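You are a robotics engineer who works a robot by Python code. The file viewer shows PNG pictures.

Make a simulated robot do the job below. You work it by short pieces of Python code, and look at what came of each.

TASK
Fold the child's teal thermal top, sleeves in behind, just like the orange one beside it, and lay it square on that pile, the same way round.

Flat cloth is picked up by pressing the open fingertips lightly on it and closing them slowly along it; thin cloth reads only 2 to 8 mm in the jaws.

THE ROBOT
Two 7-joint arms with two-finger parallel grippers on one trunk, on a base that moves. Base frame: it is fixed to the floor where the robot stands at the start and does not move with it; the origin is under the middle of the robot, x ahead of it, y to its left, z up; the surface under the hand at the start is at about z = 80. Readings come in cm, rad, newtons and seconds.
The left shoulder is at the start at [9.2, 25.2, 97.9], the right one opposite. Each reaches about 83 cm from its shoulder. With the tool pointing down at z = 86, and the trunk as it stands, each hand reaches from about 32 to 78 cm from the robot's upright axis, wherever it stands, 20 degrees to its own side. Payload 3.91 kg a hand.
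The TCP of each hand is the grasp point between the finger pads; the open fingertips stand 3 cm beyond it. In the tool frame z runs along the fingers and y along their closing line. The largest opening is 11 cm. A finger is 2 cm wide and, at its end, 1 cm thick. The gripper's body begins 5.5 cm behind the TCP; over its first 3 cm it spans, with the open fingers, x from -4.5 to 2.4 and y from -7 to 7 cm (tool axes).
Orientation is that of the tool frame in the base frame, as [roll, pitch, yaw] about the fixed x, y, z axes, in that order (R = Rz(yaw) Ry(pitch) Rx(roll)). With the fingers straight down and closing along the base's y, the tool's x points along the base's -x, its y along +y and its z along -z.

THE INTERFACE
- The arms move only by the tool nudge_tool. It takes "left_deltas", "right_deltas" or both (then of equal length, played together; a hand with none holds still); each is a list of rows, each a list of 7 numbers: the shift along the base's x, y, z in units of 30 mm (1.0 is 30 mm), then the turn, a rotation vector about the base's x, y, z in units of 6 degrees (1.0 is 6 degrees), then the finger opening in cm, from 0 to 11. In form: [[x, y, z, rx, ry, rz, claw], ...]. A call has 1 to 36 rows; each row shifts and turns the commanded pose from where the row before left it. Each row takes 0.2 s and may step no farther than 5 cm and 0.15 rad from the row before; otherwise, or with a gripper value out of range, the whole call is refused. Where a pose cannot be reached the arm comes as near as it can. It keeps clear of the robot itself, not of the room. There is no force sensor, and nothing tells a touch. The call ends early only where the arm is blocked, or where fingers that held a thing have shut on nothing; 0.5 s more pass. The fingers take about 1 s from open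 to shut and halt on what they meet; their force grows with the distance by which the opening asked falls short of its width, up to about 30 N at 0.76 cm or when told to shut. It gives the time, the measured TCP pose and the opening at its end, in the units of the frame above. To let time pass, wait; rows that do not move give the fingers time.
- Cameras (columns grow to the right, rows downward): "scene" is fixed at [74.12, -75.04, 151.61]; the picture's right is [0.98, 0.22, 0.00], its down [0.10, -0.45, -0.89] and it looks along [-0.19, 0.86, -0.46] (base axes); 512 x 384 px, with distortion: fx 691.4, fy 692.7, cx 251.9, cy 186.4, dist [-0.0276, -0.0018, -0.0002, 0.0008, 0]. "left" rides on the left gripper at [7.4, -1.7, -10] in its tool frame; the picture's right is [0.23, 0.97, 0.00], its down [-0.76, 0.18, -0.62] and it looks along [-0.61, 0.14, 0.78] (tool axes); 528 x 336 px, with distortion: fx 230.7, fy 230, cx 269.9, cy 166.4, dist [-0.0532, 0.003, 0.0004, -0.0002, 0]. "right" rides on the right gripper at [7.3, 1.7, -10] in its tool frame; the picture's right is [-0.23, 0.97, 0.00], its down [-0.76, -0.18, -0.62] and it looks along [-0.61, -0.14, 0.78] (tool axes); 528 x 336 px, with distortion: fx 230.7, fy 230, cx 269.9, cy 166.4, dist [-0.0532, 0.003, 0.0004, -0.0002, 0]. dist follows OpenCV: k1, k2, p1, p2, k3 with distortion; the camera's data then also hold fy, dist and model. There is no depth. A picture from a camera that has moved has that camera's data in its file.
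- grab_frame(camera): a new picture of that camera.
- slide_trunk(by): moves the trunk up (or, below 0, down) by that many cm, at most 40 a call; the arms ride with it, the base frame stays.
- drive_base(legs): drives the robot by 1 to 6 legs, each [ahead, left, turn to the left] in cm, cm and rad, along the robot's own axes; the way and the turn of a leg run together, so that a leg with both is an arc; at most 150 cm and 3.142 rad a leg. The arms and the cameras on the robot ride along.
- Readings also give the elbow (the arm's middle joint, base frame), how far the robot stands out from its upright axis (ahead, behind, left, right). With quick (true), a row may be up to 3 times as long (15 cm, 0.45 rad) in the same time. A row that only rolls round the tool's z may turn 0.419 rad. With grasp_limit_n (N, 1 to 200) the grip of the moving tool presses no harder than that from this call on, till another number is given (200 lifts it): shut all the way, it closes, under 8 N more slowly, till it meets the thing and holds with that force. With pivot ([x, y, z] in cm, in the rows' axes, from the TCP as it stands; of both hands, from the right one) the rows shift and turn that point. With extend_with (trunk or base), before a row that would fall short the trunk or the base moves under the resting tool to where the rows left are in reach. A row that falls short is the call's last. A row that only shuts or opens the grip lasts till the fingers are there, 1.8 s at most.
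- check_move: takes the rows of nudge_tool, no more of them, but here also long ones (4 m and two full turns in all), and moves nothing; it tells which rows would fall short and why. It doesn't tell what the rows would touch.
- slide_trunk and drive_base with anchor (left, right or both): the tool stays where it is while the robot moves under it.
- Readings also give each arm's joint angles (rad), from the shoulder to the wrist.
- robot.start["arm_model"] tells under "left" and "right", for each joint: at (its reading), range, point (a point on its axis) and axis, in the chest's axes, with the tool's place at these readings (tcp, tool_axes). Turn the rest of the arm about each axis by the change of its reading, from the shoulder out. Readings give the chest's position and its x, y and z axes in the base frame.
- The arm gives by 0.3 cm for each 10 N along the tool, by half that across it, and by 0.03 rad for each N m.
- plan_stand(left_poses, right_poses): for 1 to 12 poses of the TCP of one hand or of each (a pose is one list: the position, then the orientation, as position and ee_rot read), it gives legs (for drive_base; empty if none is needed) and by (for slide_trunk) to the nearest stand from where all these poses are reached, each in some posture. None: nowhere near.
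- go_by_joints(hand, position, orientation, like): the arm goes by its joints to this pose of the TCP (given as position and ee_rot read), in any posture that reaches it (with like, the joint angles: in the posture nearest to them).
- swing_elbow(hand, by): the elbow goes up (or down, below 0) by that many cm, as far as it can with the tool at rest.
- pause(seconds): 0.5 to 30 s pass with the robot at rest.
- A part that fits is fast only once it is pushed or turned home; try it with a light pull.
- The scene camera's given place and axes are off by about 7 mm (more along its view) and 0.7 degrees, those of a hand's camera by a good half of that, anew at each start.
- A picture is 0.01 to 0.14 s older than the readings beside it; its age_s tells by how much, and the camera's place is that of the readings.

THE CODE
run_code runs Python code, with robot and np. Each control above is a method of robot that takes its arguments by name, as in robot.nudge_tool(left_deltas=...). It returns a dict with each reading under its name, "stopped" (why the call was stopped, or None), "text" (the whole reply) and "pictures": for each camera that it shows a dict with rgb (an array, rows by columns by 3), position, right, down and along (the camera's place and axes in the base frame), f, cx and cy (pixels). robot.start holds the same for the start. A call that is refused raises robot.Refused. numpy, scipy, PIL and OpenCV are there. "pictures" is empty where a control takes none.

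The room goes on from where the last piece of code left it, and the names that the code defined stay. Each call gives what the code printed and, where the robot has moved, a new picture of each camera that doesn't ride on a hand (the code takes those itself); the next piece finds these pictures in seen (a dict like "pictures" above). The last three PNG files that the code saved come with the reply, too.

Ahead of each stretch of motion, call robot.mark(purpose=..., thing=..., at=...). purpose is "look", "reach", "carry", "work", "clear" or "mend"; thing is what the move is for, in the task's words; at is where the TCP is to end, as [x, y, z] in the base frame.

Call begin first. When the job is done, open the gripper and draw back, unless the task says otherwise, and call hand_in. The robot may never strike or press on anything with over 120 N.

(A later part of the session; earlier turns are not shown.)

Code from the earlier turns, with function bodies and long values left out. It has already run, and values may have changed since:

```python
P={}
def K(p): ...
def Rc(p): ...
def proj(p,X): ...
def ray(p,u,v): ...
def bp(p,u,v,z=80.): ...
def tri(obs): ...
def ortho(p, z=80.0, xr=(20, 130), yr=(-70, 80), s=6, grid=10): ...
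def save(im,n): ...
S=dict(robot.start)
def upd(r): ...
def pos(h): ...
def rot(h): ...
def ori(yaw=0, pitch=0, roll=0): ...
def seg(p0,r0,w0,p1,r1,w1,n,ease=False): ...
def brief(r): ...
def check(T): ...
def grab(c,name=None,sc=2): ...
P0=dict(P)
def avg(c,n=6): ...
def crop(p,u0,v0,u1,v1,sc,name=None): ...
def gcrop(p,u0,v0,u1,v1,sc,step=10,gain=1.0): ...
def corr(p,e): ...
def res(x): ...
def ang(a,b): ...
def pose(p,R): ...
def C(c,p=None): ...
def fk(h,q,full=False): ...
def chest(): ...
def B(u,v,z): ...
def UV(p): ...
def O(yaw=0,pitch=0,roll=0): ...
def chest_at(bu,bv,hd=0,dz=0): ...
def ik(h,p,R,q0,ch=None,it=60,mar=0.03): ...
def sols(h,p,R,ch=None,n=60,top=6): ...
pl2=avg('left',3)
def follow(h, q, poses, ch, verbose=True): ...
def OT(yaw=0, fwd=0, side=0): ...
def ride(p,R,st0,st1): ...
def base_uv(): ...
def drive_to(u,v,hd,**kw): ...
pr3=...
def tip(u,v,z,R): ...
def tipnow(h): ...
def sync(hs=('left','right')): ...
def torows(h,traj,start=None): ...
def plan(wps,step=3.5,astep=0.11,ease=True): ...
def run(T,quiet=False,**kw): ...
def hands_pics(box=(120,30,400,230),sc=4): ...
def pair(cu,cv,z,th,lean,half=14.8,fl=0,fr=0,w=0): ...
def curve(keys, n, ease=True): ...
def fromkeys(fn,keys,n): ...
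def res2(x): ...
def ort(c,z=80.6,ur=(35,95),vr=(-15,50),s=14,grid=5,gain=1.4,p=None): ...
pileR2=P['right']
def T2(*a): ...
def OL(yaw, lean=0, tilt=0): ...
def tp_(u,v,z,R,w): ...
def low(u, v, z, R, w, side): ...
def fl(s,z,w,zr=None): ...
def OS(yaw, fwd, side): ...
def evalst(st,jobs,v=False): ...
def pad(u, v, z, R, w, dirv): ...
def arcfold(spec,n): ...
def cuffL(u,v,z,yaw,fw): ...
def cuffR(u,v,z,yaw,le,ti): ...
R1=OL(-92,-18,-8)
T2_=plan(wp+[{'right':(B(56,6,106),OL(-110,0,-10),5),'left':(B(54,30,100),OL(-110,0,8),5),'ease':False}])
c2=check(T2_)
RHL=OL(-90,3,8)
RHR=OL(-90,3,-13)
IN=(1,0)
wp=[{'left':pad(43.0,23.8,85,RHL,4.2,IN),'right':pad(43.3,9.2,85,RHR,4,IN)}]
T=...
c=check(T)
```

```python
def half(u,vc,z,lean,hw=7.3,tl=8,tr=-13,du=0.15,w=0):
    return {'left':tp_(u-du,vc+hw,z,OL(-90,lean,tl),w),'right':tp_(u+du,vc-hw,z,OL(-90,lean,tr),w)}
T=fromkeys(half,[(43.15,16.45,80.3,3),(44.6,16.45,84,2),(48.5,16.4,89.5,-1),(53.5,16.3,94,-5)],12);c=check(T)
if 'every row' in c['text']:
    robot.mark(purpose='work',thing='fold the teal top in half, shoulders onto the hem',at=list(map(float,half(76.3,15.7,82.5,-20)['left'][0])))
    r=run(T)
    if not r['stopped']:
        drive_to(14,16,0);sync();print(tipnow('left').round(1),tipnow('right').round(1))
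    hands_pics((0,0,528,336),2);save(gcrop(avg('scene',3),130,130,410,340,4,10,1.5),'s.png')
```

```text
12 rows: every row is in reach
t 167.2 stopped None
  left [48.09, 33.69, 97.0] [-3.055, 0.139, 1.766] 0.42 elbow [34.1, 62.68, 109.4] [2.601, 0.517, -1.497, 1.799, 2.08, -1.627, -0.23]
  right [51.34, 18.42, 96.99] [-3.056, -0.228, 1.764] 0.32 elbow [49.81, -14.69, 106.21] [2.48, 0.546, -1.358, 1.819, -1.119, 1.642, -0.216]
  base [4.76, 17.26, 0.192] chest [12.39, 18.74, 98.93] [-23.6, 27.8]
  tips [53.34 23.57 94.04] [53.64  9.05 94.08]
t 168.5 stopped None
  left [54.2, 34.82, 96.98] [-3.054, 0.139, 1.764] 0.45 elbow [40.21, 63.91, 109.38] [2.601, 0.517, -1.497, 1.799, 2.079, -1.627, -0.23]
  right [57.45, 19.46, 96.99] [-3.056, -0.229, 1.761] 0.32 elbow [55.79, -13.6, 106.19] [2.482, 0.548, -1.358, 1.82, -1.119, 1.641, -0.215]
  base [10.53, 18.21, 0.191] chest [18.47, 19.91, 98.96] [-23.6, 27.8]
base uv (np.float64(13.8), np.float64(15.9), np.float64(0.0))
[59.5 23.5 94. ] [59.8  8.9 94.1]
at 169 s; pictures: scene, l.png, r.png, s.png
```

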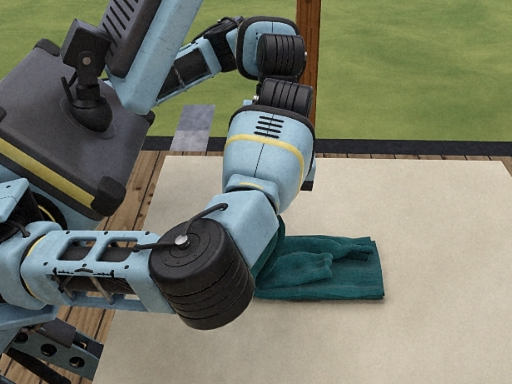

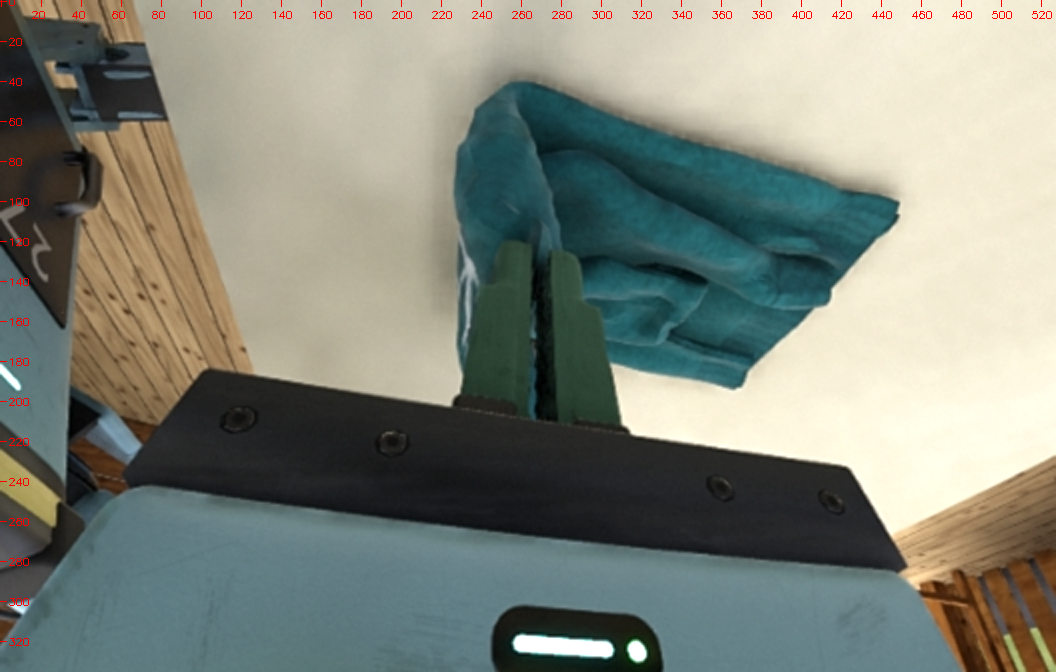

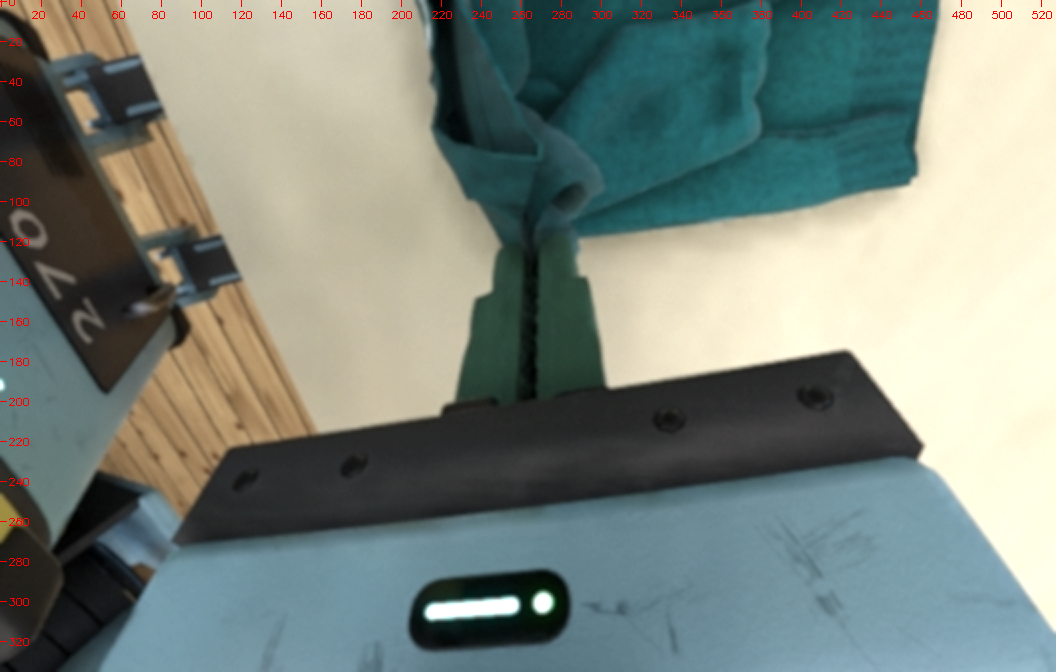

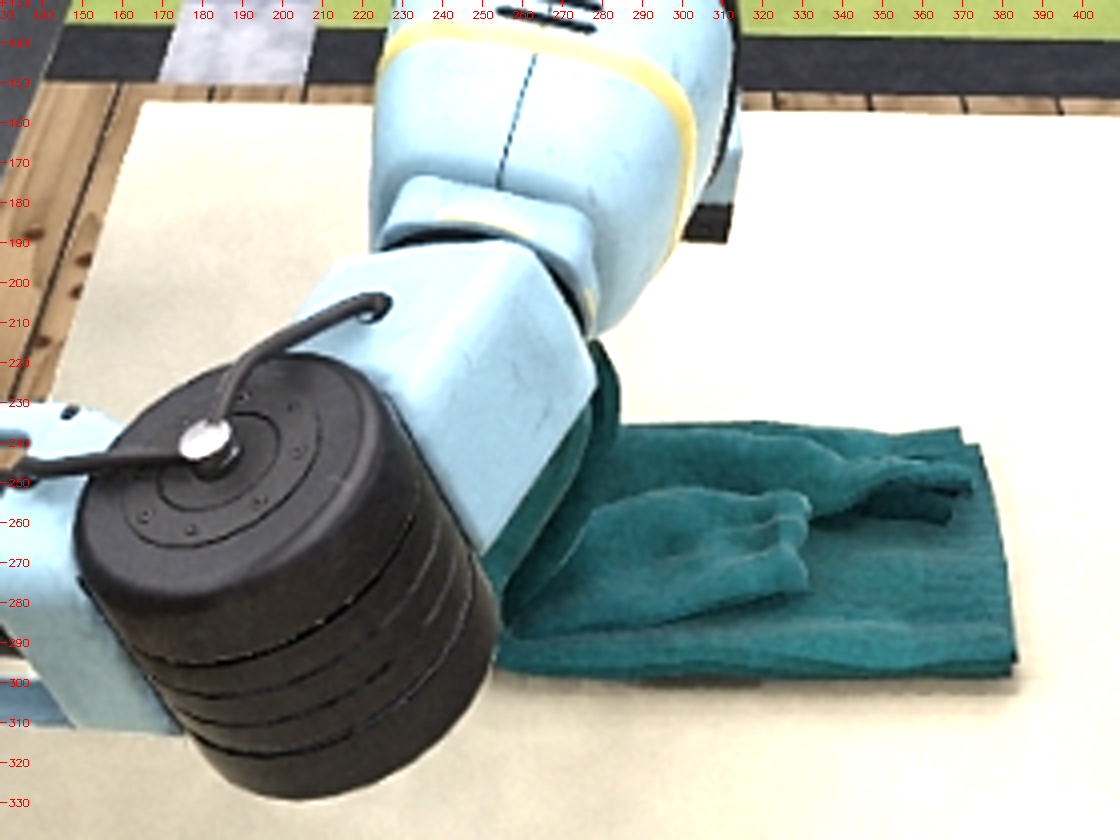

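```python
T=fromkeys(half,[(59.65,16.2,94,-5),(66,16,93,-11),(72.5,15.8,88,-18),(75.9,15.7,82.9,-24)],14);c=check(T)
if 'every row' in c['text']:
    r=run(T)
    hands_pics((0,0,528,336),2);save(ort('left',ur=(52,86),vr=(0,34),s=26,z=81.8,grid=2),'o.png')
```

```text
14 rows: every row is in reach
t 171.9 stopped None
  left [71.11, 37.5, 85.64] [-2.723, 0.141, 1.763] 0.45 elbow [48.3, 48.69, 100.7] [2.304, 0.01, -1.595, 0.538, 1.979, -1.922, -1.0]
  right [74.36, 22.34, 85.61] [-2.726, -0.225, 1.759] 0.32 elbow [57.39, 2.31, 99.8] [2.267, 0.073, -1.482, 0.59, -1.206, 1.909, -1.009]
  base [10.56, 18.22, 0.191] chest [18.42, 19.91, 99.0] [-23.6, 27.8]
  tips [75.7  22.99 82.93] [76.03  8.49 82.93]
at 173 s; pictures: scene, l.png, r.png, o.png
```

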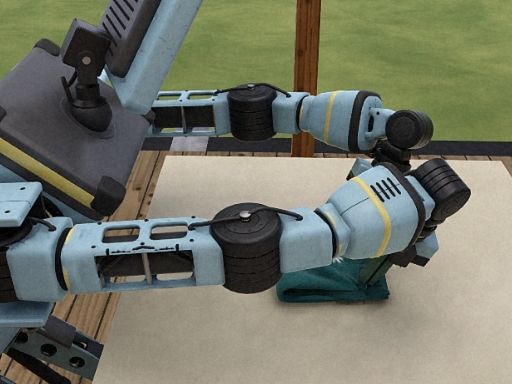

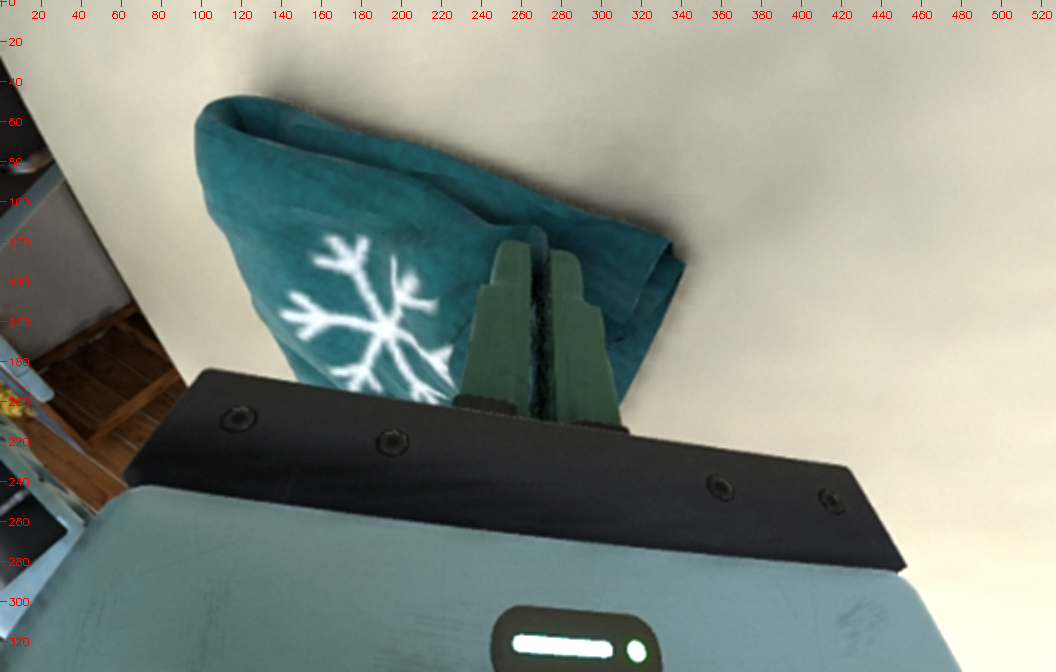

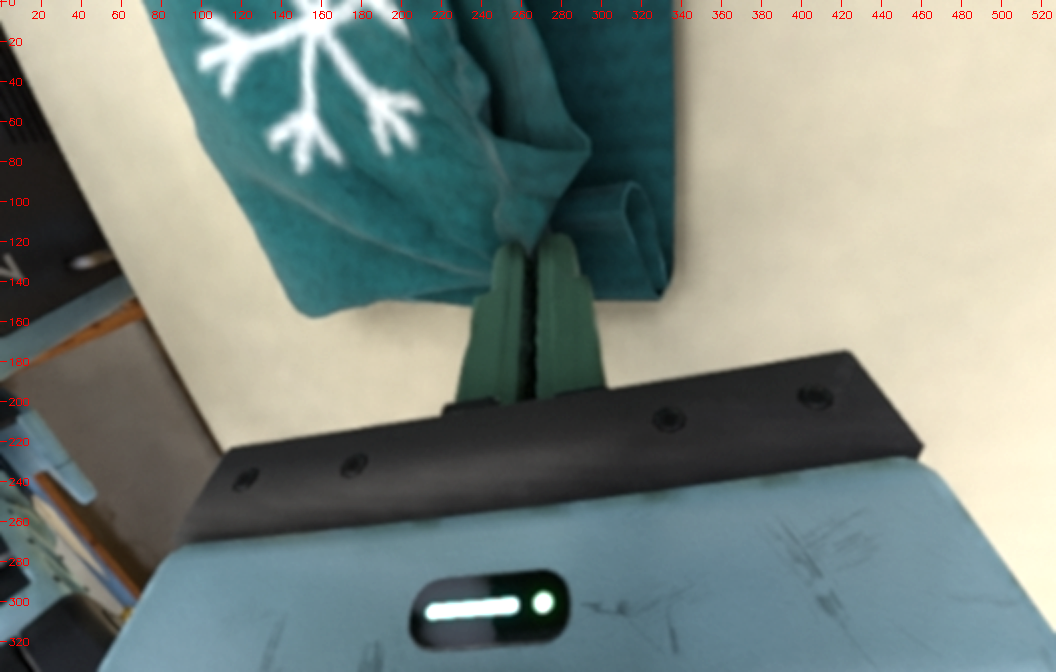

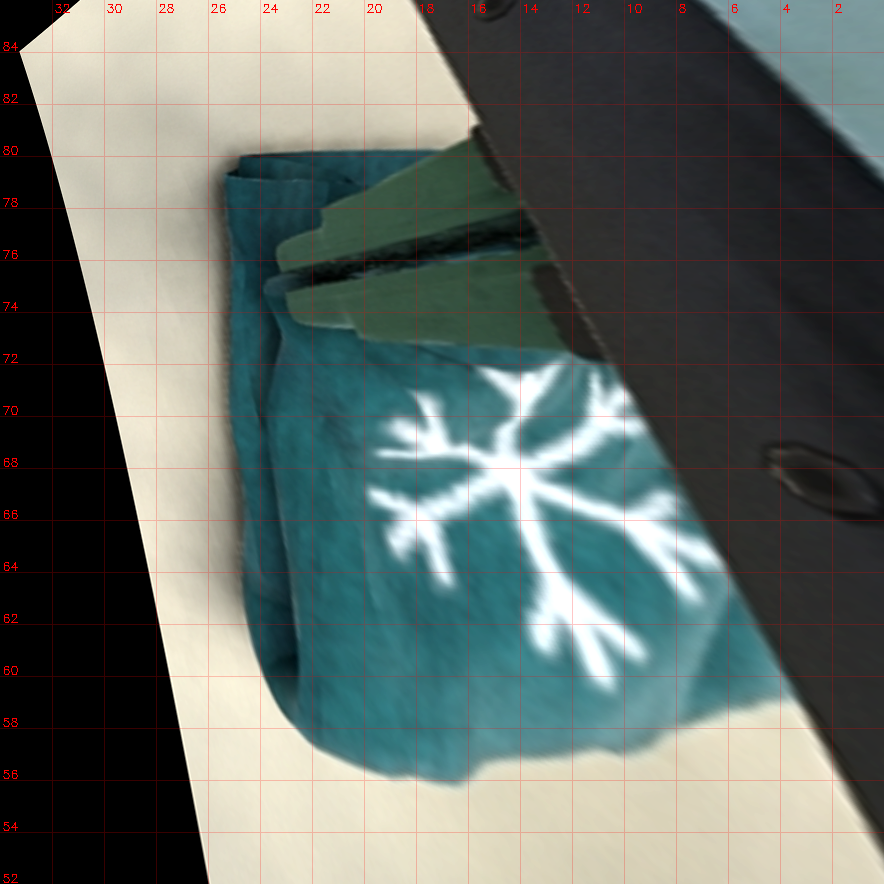

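```python
wp=[dict(half(76.5,15.7,82.8,-22,w=3),n=3),dict(half(80.5,15.7,84.2,-8,w=3.6),n=4,ease=False),dict(half(80,15.7,91,2,hw=8.5,w=5.5),n=4)]
T=plan(wp);c=check(T)
if 'every row' in c['text']:
    robot.mark(purpose='clear',thing='folded teal top',at=list(map(float,T['left'][-1][0])))
    r=run(T)
    hands_pics((0,0,528,336),2);save(gcrop(avg('scene',3),230,190,420,330,5,10,1.5),'s.png')
```

```text
11 rows: every row is in reach
t 178.2 stopped None
  left [73.69, 39.32, 94.01] [3.109, 0.138, 1.759] 5.54 elbow [45.5, 55.51, 107.1] [2.508, 0.229, -1.63, 0.977, 1.881, -1.614, -0.805]
  right [77.37, 21.55, 93.98] [3.108, -0.225, 1.761] 5.5 elbow [57.39, -4.91, 105.08] [2.436, 0.286, -1.492, 1.009, -1.321, 1.623, -0.805]
  base [10.56, 18.22, 0.191] chest [18.47, 19.91, 98.95] [-23.6, 27.8]
  tips [79.89 24.26 91.04] [80.15  7.2  91.06]
at 178 s; pictures: scene, l.png, r.png, s.png
```

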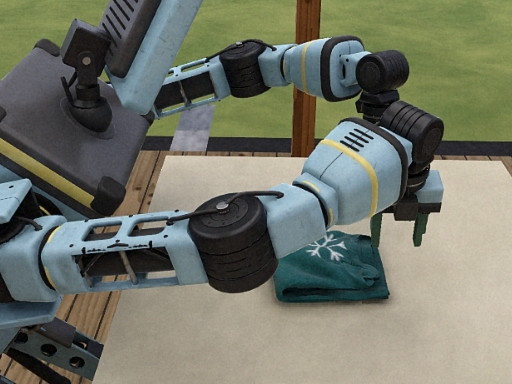

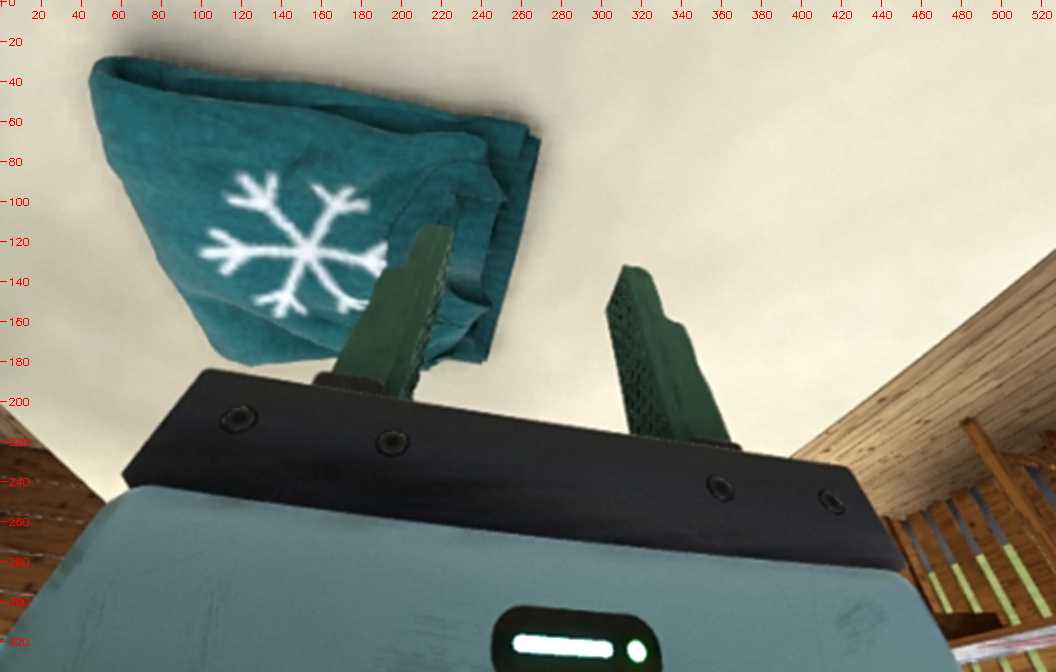

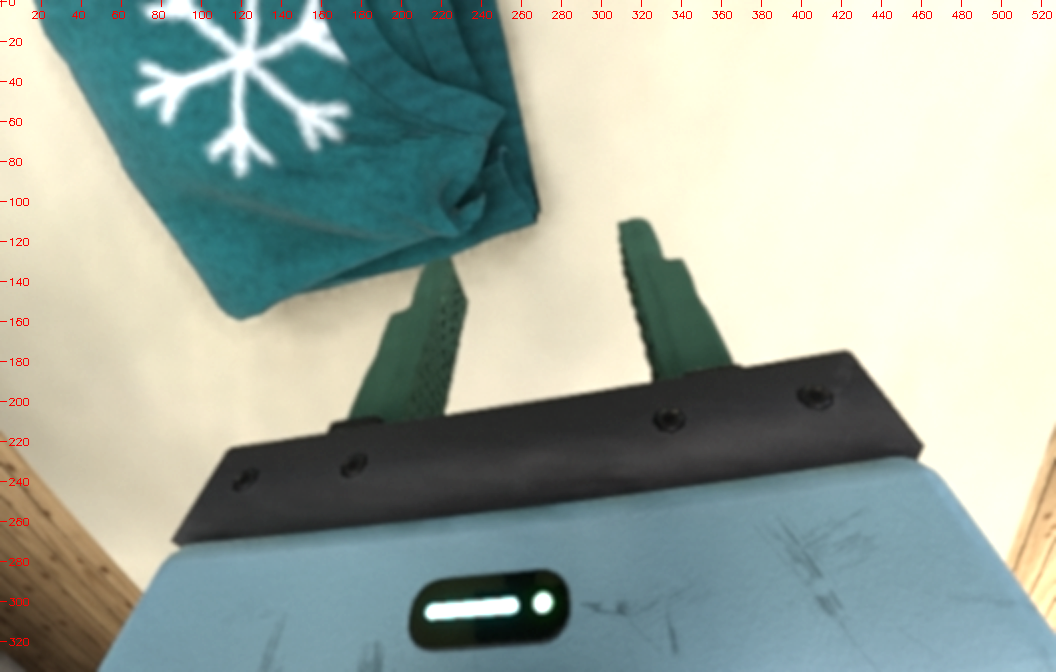

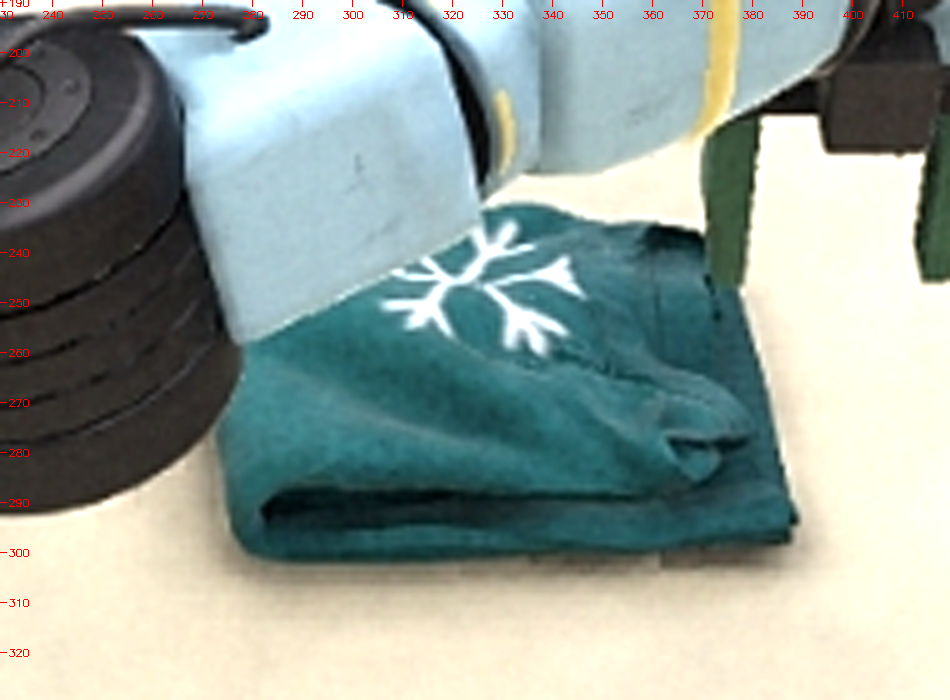

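```python
print('flake');T2(('scene',322.5,246),('left',152.5,126),('right',121.5,29.5))
print('collar R');T2(('scene',379.5,277),('left',244.5,153.5),('right',251.5,52.5))
print('hem R');T2(('scene',388,295),('left',243,179),('right',268,108))
cl=C('left')
for n_,uv,zs in[('hem L',(269,69),(80.2,)),('hem L2',(263,62),(80.5,)),('sh L',(242,68),(81.3,82)),('collar L',(253,99),(81.5,82.3)),('fold L',(46,33),(81,82))]:print(n_,[UV(bp(cl,*uv,z)).round(1).tolist() for z in zs])
save(ort('left',ur=(54,86),vr=(0,32),s=28,z=82,grid=2),'l.png');save(ort('right',ur=(54,86),vr=(0,32),s=28,z=82,grid=2),'r.png');save(ort('scene',ur=(54,86),vr=(0,32),s=28,z=81,grid=2),'s.png')
```

```text
flake
[69.1 17.  83.7] [[-0.2, -0.4], [1.4, -0.5], [-0.6, 1.3]]
collar R
[79.3 12.4 80.6] [[1.4, -0.7], [-0.4, -1.4], [-1.0, 2.2]]
hem R
[79.8  6.9 80.7] [[0.6, 0.0], [-1.1, -0.0], [0.6, -0.5]]
hem L [[79.9, 24.2, 80.2]]
hem L2 [[79.1, 24.8, 80.5]]
sh L [[77.2, 24.1, 81.3], [77.2, 24.4, 82.0]]
collar L [[78.9, 21.1, 81.5], [78.8, 21.6, 82.3]]
fold L [[59.1, 23.5, 81.0], [59.9, 23.9, 82.0]]
at 178 s; pictures: l.png, r.png, s.png
```

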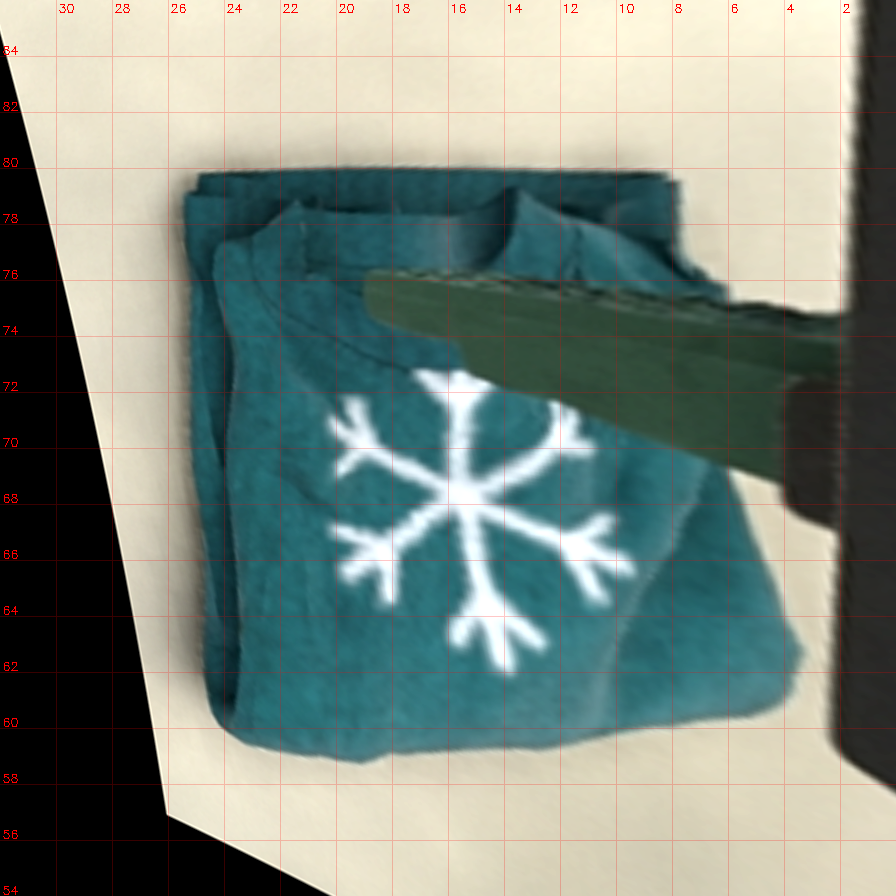

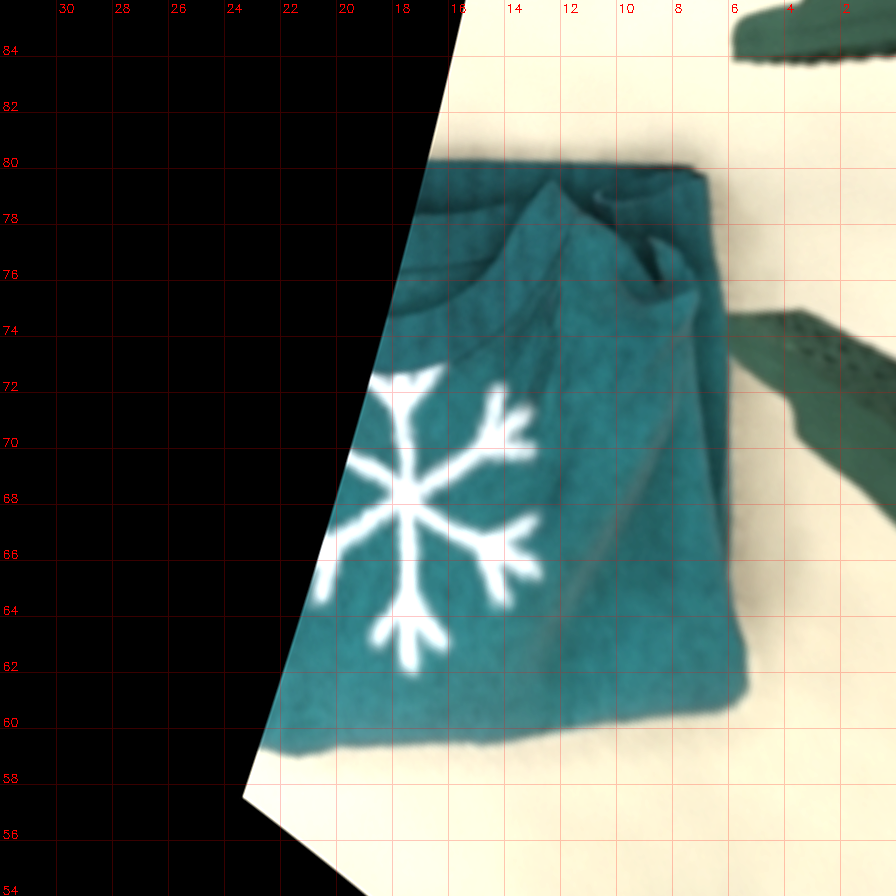

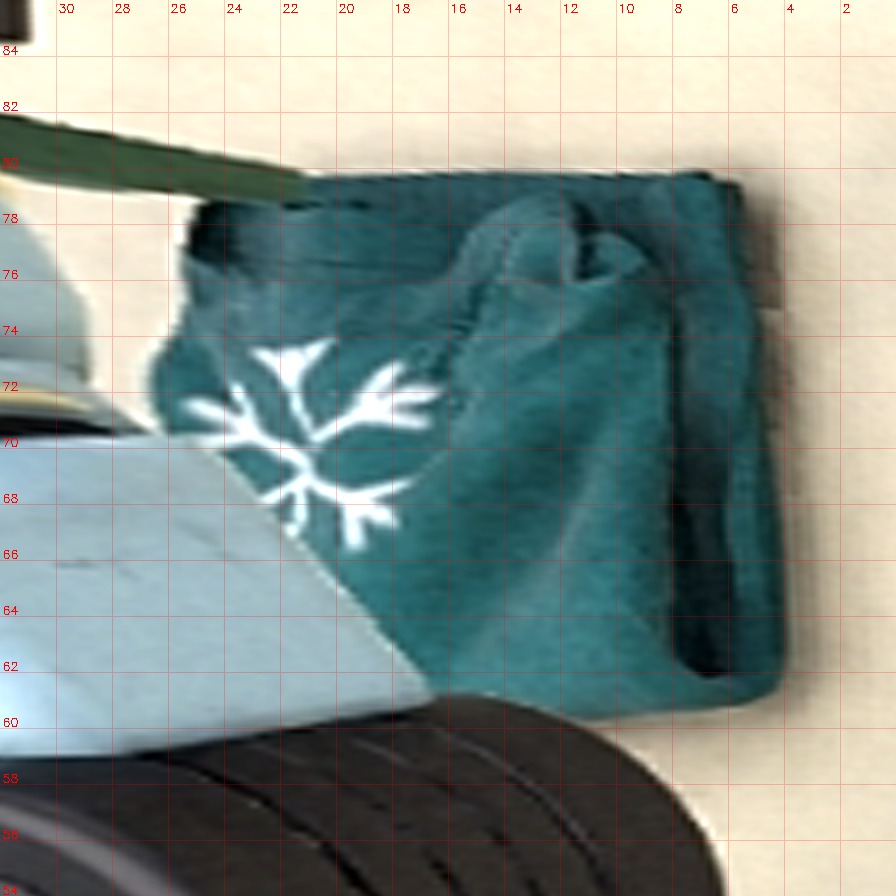

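```python
ims=[ort(c,z=0,ur=(-40,80),vr=(-150,50),s=2.6,grid=20,gain=1.0,p=p) for c,p in[('right',P0['right']),('left',pl2),('right',pileR2),('right',pr3)]]
save(np.vstack([np.hstack(ims[:2]),np.hstack(ims[2:])]),'a.png')
def evalst2(st,poses):
    ch=chest_at(*st);o=[]
    for h in('left','right'):
        q=np.array(S[h+'_joint angles'])
        for d in poses:
            q,e,el=ik(h,d[h][0],d[h][1],q,ch);o.append((h[0],round(e,1),round(q[1],2),round(q[3],2),round(q[5],2)))
    print(st,[tuple(map(lambda x:x if isinstance(x,str) else float(x),a)) for a in o])
ps=[half(62,-68.3,102,0,7.8,3,-8),half(76,-68.3,85.5,-16,7.8,3,-8),half(80.5,-68.3,87,-3,7.8,3,-8)]
for st in[(16,-55,-8),(17,-51,-12),(17,-53,-9),(16,-50,-14)]:evalst2(st,ps)
```

```text
(16, -55, -8) [('l', 0.0, 0.24, 1.51, -1.73), ('l', 0.0, 0.06, 0.84, -1.76), ('l', 0.0, 0.05, 0.84, -1.64), ('r', 0.0, 0.61, 1.64, 1.86), ('r', 0.0, 0.22, 0.81, 1.88), ('r', 0.0, 0.22, 0.81, 1.71)]
(17, -51, -12) [('l', 0.0, 0.22, 1.5, -1.72), ('l', 0.0, 0.09, 0.91, -1.73), ('l', 0.0, 0.09, 0.91, -1.63), ('r', 0.0, 0.61, 1.61, 1.87), ('r', 0.0, 0.16, 0.72, 1.9), ('r', 0.0, 0.17, 0.72, 1.73)]
(17, -53, -9) [('l', 0.0, 0.21, 1.51, -1.72), ('l', 0.0, 0.05, 0.87, -1.75), ('l', 0.0, 0.05, 0.87, -1.63), ('r', 0.0, 0.65, 1.66, 1.87), ('r', 0.0, 0.26, 0.86, 1.88), ('r', 0.0, 0.26, 0.87, 1.72)]
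(16, -50, -14) [('l', 0.0, 0.23, 1.48, -1.73), ('l', 0.0, 0.1, 0.87, -1.74), ('l', 0.0, 0.1, 0.87, -1.63), ('r', 0.0, 0.56, 1.52, 1.88), ('r', 0.0, -0.02, 0.39, 1.94), ('r', 0.0, -0.01, 0.4, 1.76)]
at 178 s; pictures: a.png
```

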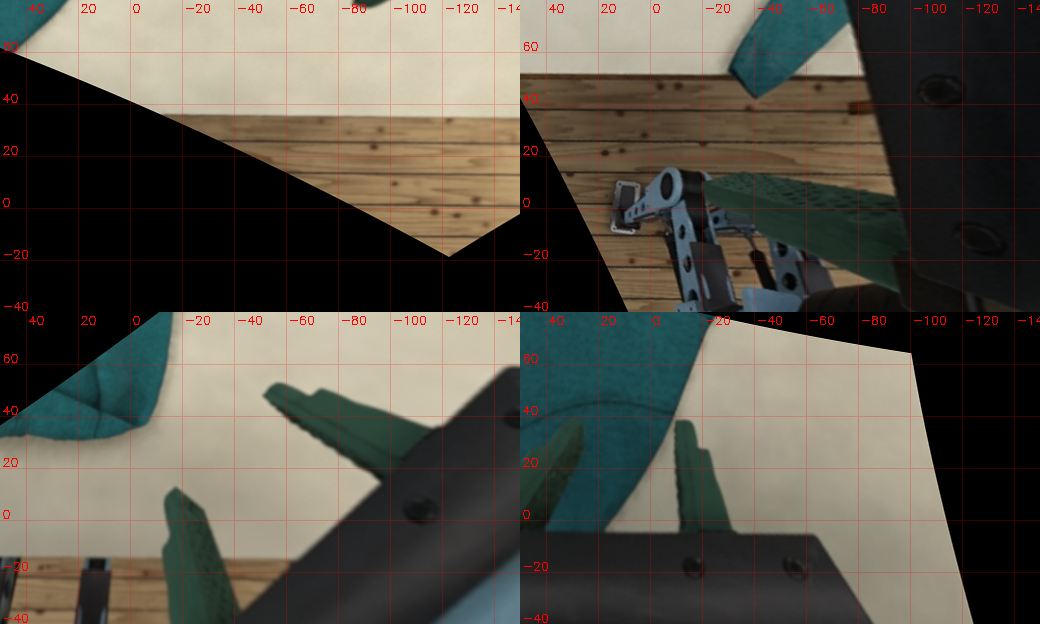

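```python
IN=(-1,0)
def grip2(z,lean,wl,wr,zr=None):
    return {'left':pad(74.4,23.4,z,OL(-90,lean,3),wl,IN),'right':pad(74.0,8.1,z if zr is None else zr,OL(-90,lean,-8),wr,IN)}
T=plan([dict(grip2(85,-3,6.3,6.5),ease=False,n=3),dict(grip2(80.4,-4.5,6.3,6.5,80.45),n=5)]);c=check(T)
if 'every row' in c['text']:
    robot.mark(purpose='reach',thing='far corners of the folded teal top',at=list(map(float,T['left'][-1][0])))
    run(T);hands_pics((100,0,440,240),3)
    for h in('left','right'):
        w=S[h+'_width']/2;print(h,[UV(pos(h)+rot(h).apply([x,y,3])).round(2).tolist() for y in(-w,w+1) for x in(-1,1)])
```

```text
8 rows: every row is in reach
t 180.2 stopped None
  left [71.85, 37.77, 83.41] [-3.062, 0.054, 1.759] 6.3 elbow [46.79, 55.01, 102.18] [2.363, 0.206, -1.702, 1.047, 1.843, -1.573, -0.745]
  right [74.48, 22.24, 83.49] [-3.065, -0.14, 1.756] 6.53 elbow [58.11, -4.79, 100.3] [2.293, 0.288, -1.564, 1.126, -1.365, 1.576, -0.726]
  base [10.55, 18.22, 0.191] chest [18.39, 19.9, 98.91] [-23.6, 27.8]
  tips [77.46 23.34 80.42] [77.11  8.17 80.53]
left [[74.31, 22.36, 80.73], [74.32, 24.36, 80.62], [81.59, 22.32, 80.15], [81.6, 24.31, 80.04]]
right [[73.85, 7.16, 80.64], [73.86, 9.15, 80.91], [81.36, 7.21, 80.07], [81.37, 9.19, 80.34]]
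at 181 s; pictures: scene, l.png, r.png
```

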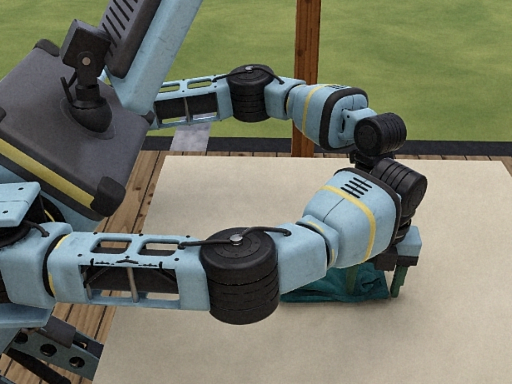

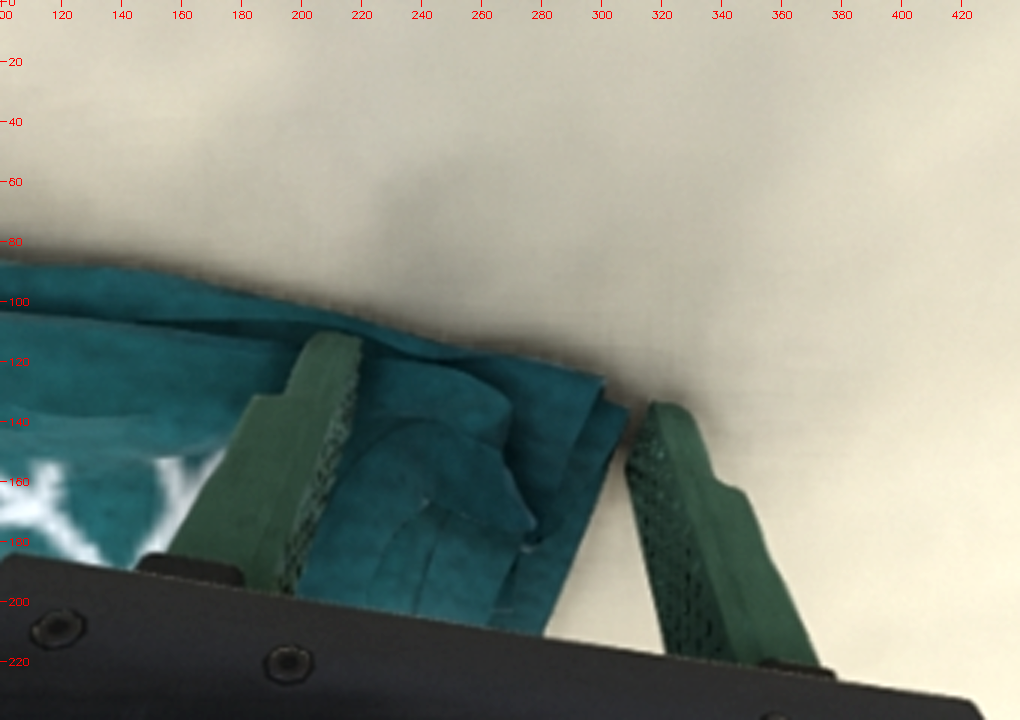

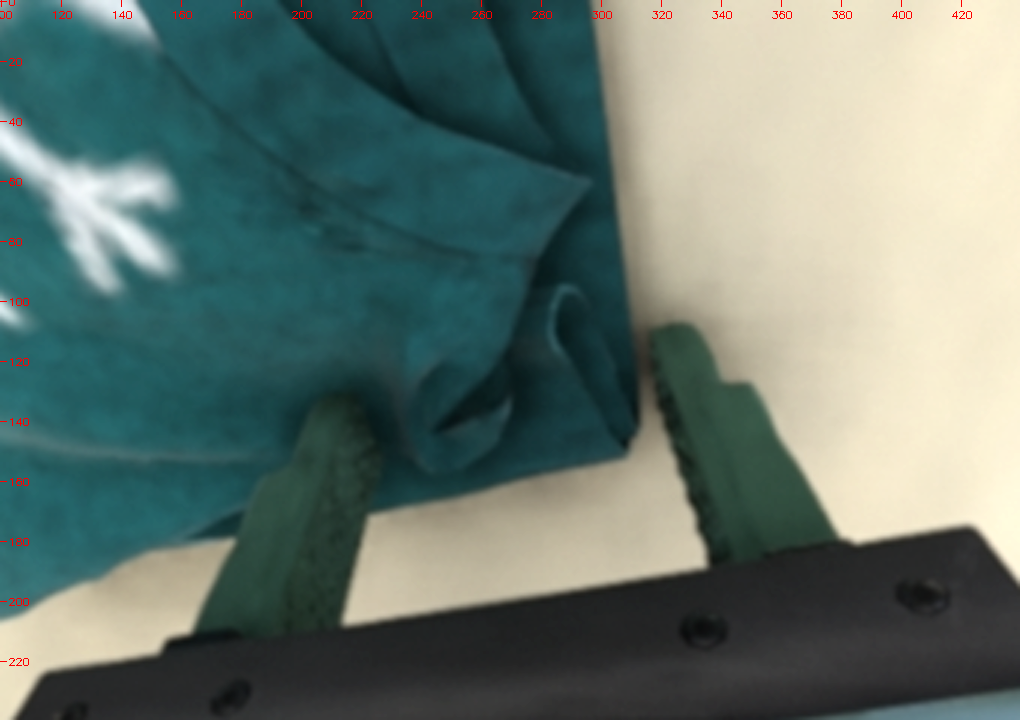

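```python
T={'left':[],'right':[]}
for f in np.linspace(1,0,15)[1:]:
    wl=6.3*f;wr=6.5*f;le=-min(12,np.degrees(np.arcsin(0.56/(wl+1))))
    g=grip2(80.45,le,wl,wr,80.53)
    for h in T:T[h].append(g[h])
for h in T:T[h].append(T[h][-1])
c=check(T)
if 'every row' in c['text']:
    robot.mark(purpose='work',thing='pinch the far corners of the folded teal top',at=list(map(float,T['left'][-1][0])))
    run(T);hands_pics((100,0,440,240),3);save(gcrop(avg('scene',3),230,190,420,330,5,10,1.5),'s.png')
```

```text
15 rows: every row is in reach
t 187.0 stopped None
  left [69.24, 37.29, 83.63] [-2.931, 0.054, 1.766] 0.77 elbow [46.7, 55.2, 102.2] [2.367, 0.213, -1.705, 1.063, 1.943, -1.653, -0.726]
  right [71.78, 21.71, 83.81] [-2.941, -0.147, 1.759] 0.83 elbow [58.2, -5.29, 99.88] [2.283, 0.302, -1.541, 1.155, -1.285, 1.662, -0.707]
  base [10.56, 18.22, 0.191] chest [18.42, 19.92, 98.86] [-23.6, 27.8]
  tips [74.42 23.36 80.7 ] [73.99  8.18 80.9 ]
at 188 s; pictures: scene, l.png, r.png, s.png
```

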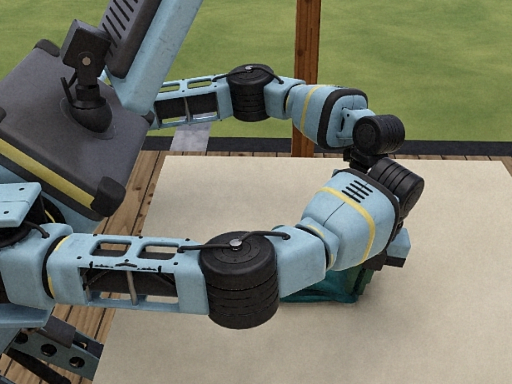

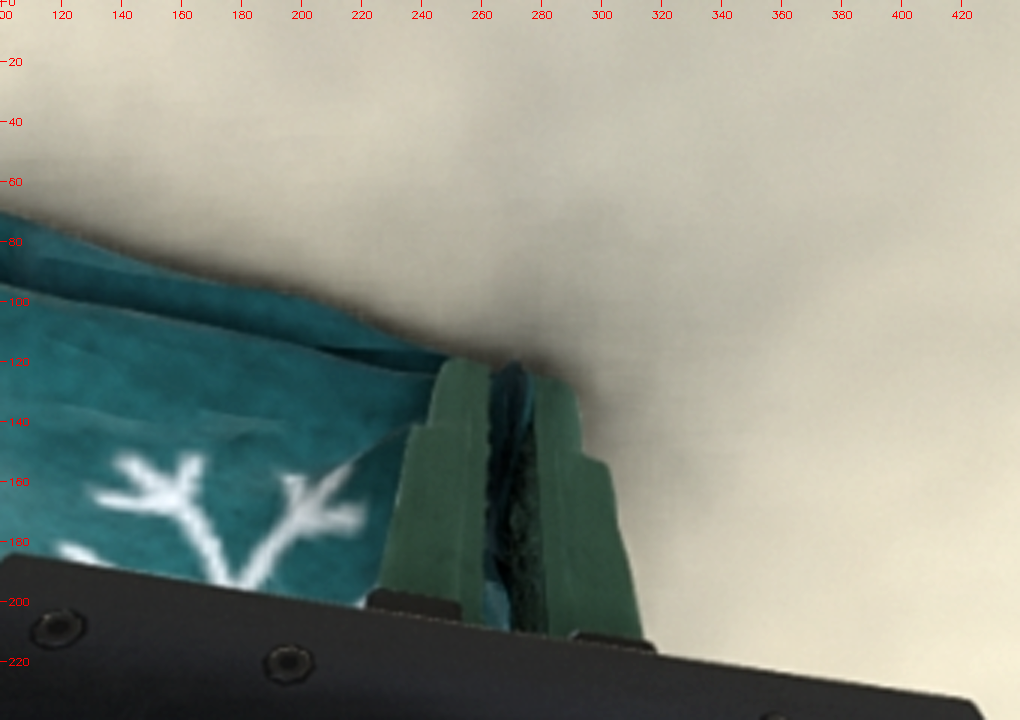

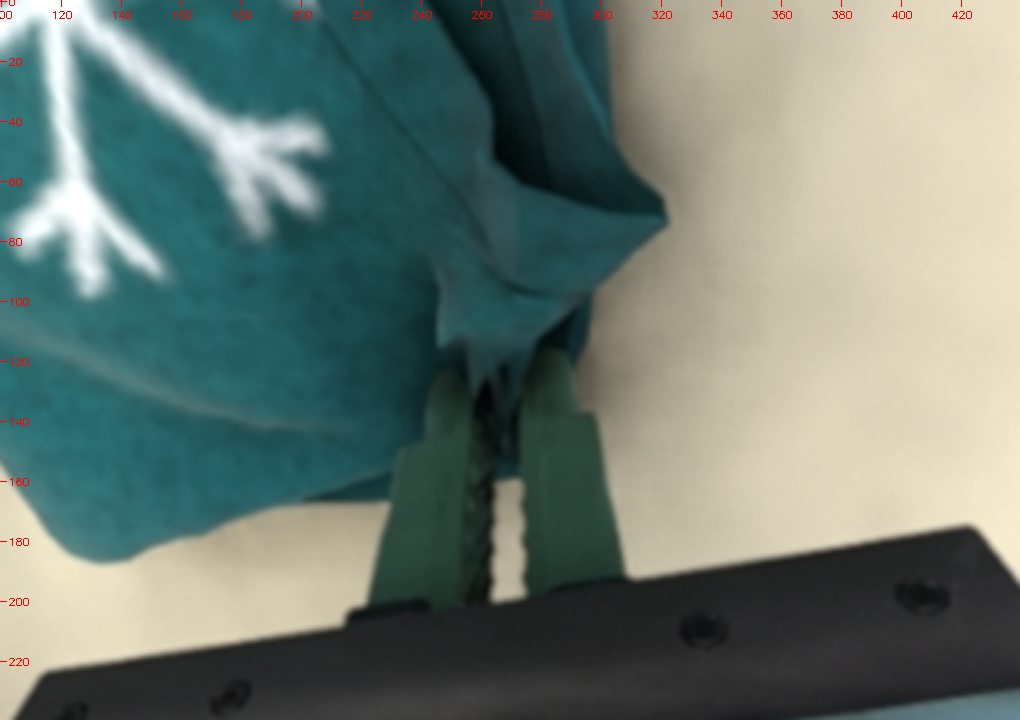

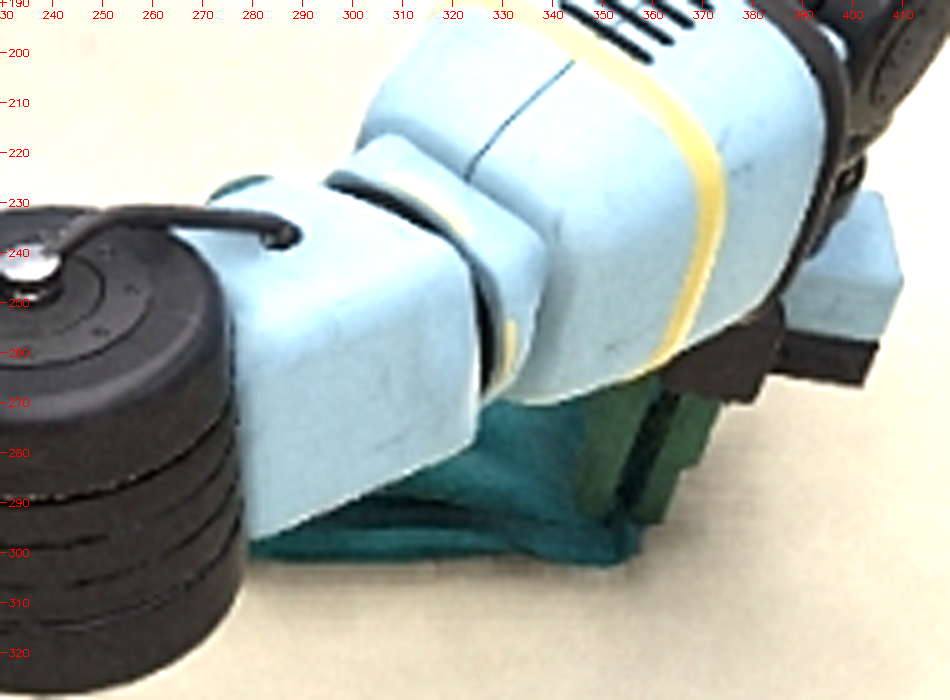

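```python
def car(u,vc,z,lean,th=0,hw=7.65,w=0):
    d={}
    for h,sg,ti,du in(('left',1,3,0.2),('right',-1,-8,-0.2)):
        c_,s_=np.cos(np.radians(th)),np.sin(np.radians(th))
        d[h]=tp_(u+du*c_-sg*hw*s_,vc+du*s_+sg*hw*c_,z,OL(-90+th,lean,ti),w)
    return d
T=fromkeys(car,[(74.2,15.75,80.6,-12),(73.8,15.75,84,-9),(71.5,15.75,89,-4)],8);c=check(T)
if 'every row' in c['text']:
    robot.mark(purpose='carry',thing='folded teal top to the pile',at=list(map(float,car(75.5,-68.3,86,-16)['left'][0])))
    run(T);hands_pics((0,0,528,336),2);save(gcrop(avg('scene',3),230,190,420,330,5,10,1.5),'s.png')
```

```text
8 rows: every row is in reach
t 193.1 stopped None
  left [66.16, 36.69, 92.0] [-3.068, 0.05, 1.76] 0.74 elbow [44.5, 58.19, 107.01] [2.506, 0.316, -1.625, 1.325, 1.92, -1.669, -0.553]
  right [68.72, 21.08, 92.0] [-3.074, -0.143, 1.765] 0.83 elbow [57.21, -8.48, 104.7] [2.426, 0.394, -1.499, 1.398, -1.269, 1.667, -0.534]
  base [10.56, 18.22, 0.191] chest [18.44, 19.9, 99.02] [-23.6, 27.8]
  tips [71.68 23.37 89.01] [71.26  8.13 89.04]
at 194 s; pictures: scene, l.png, r.png, s.png
```

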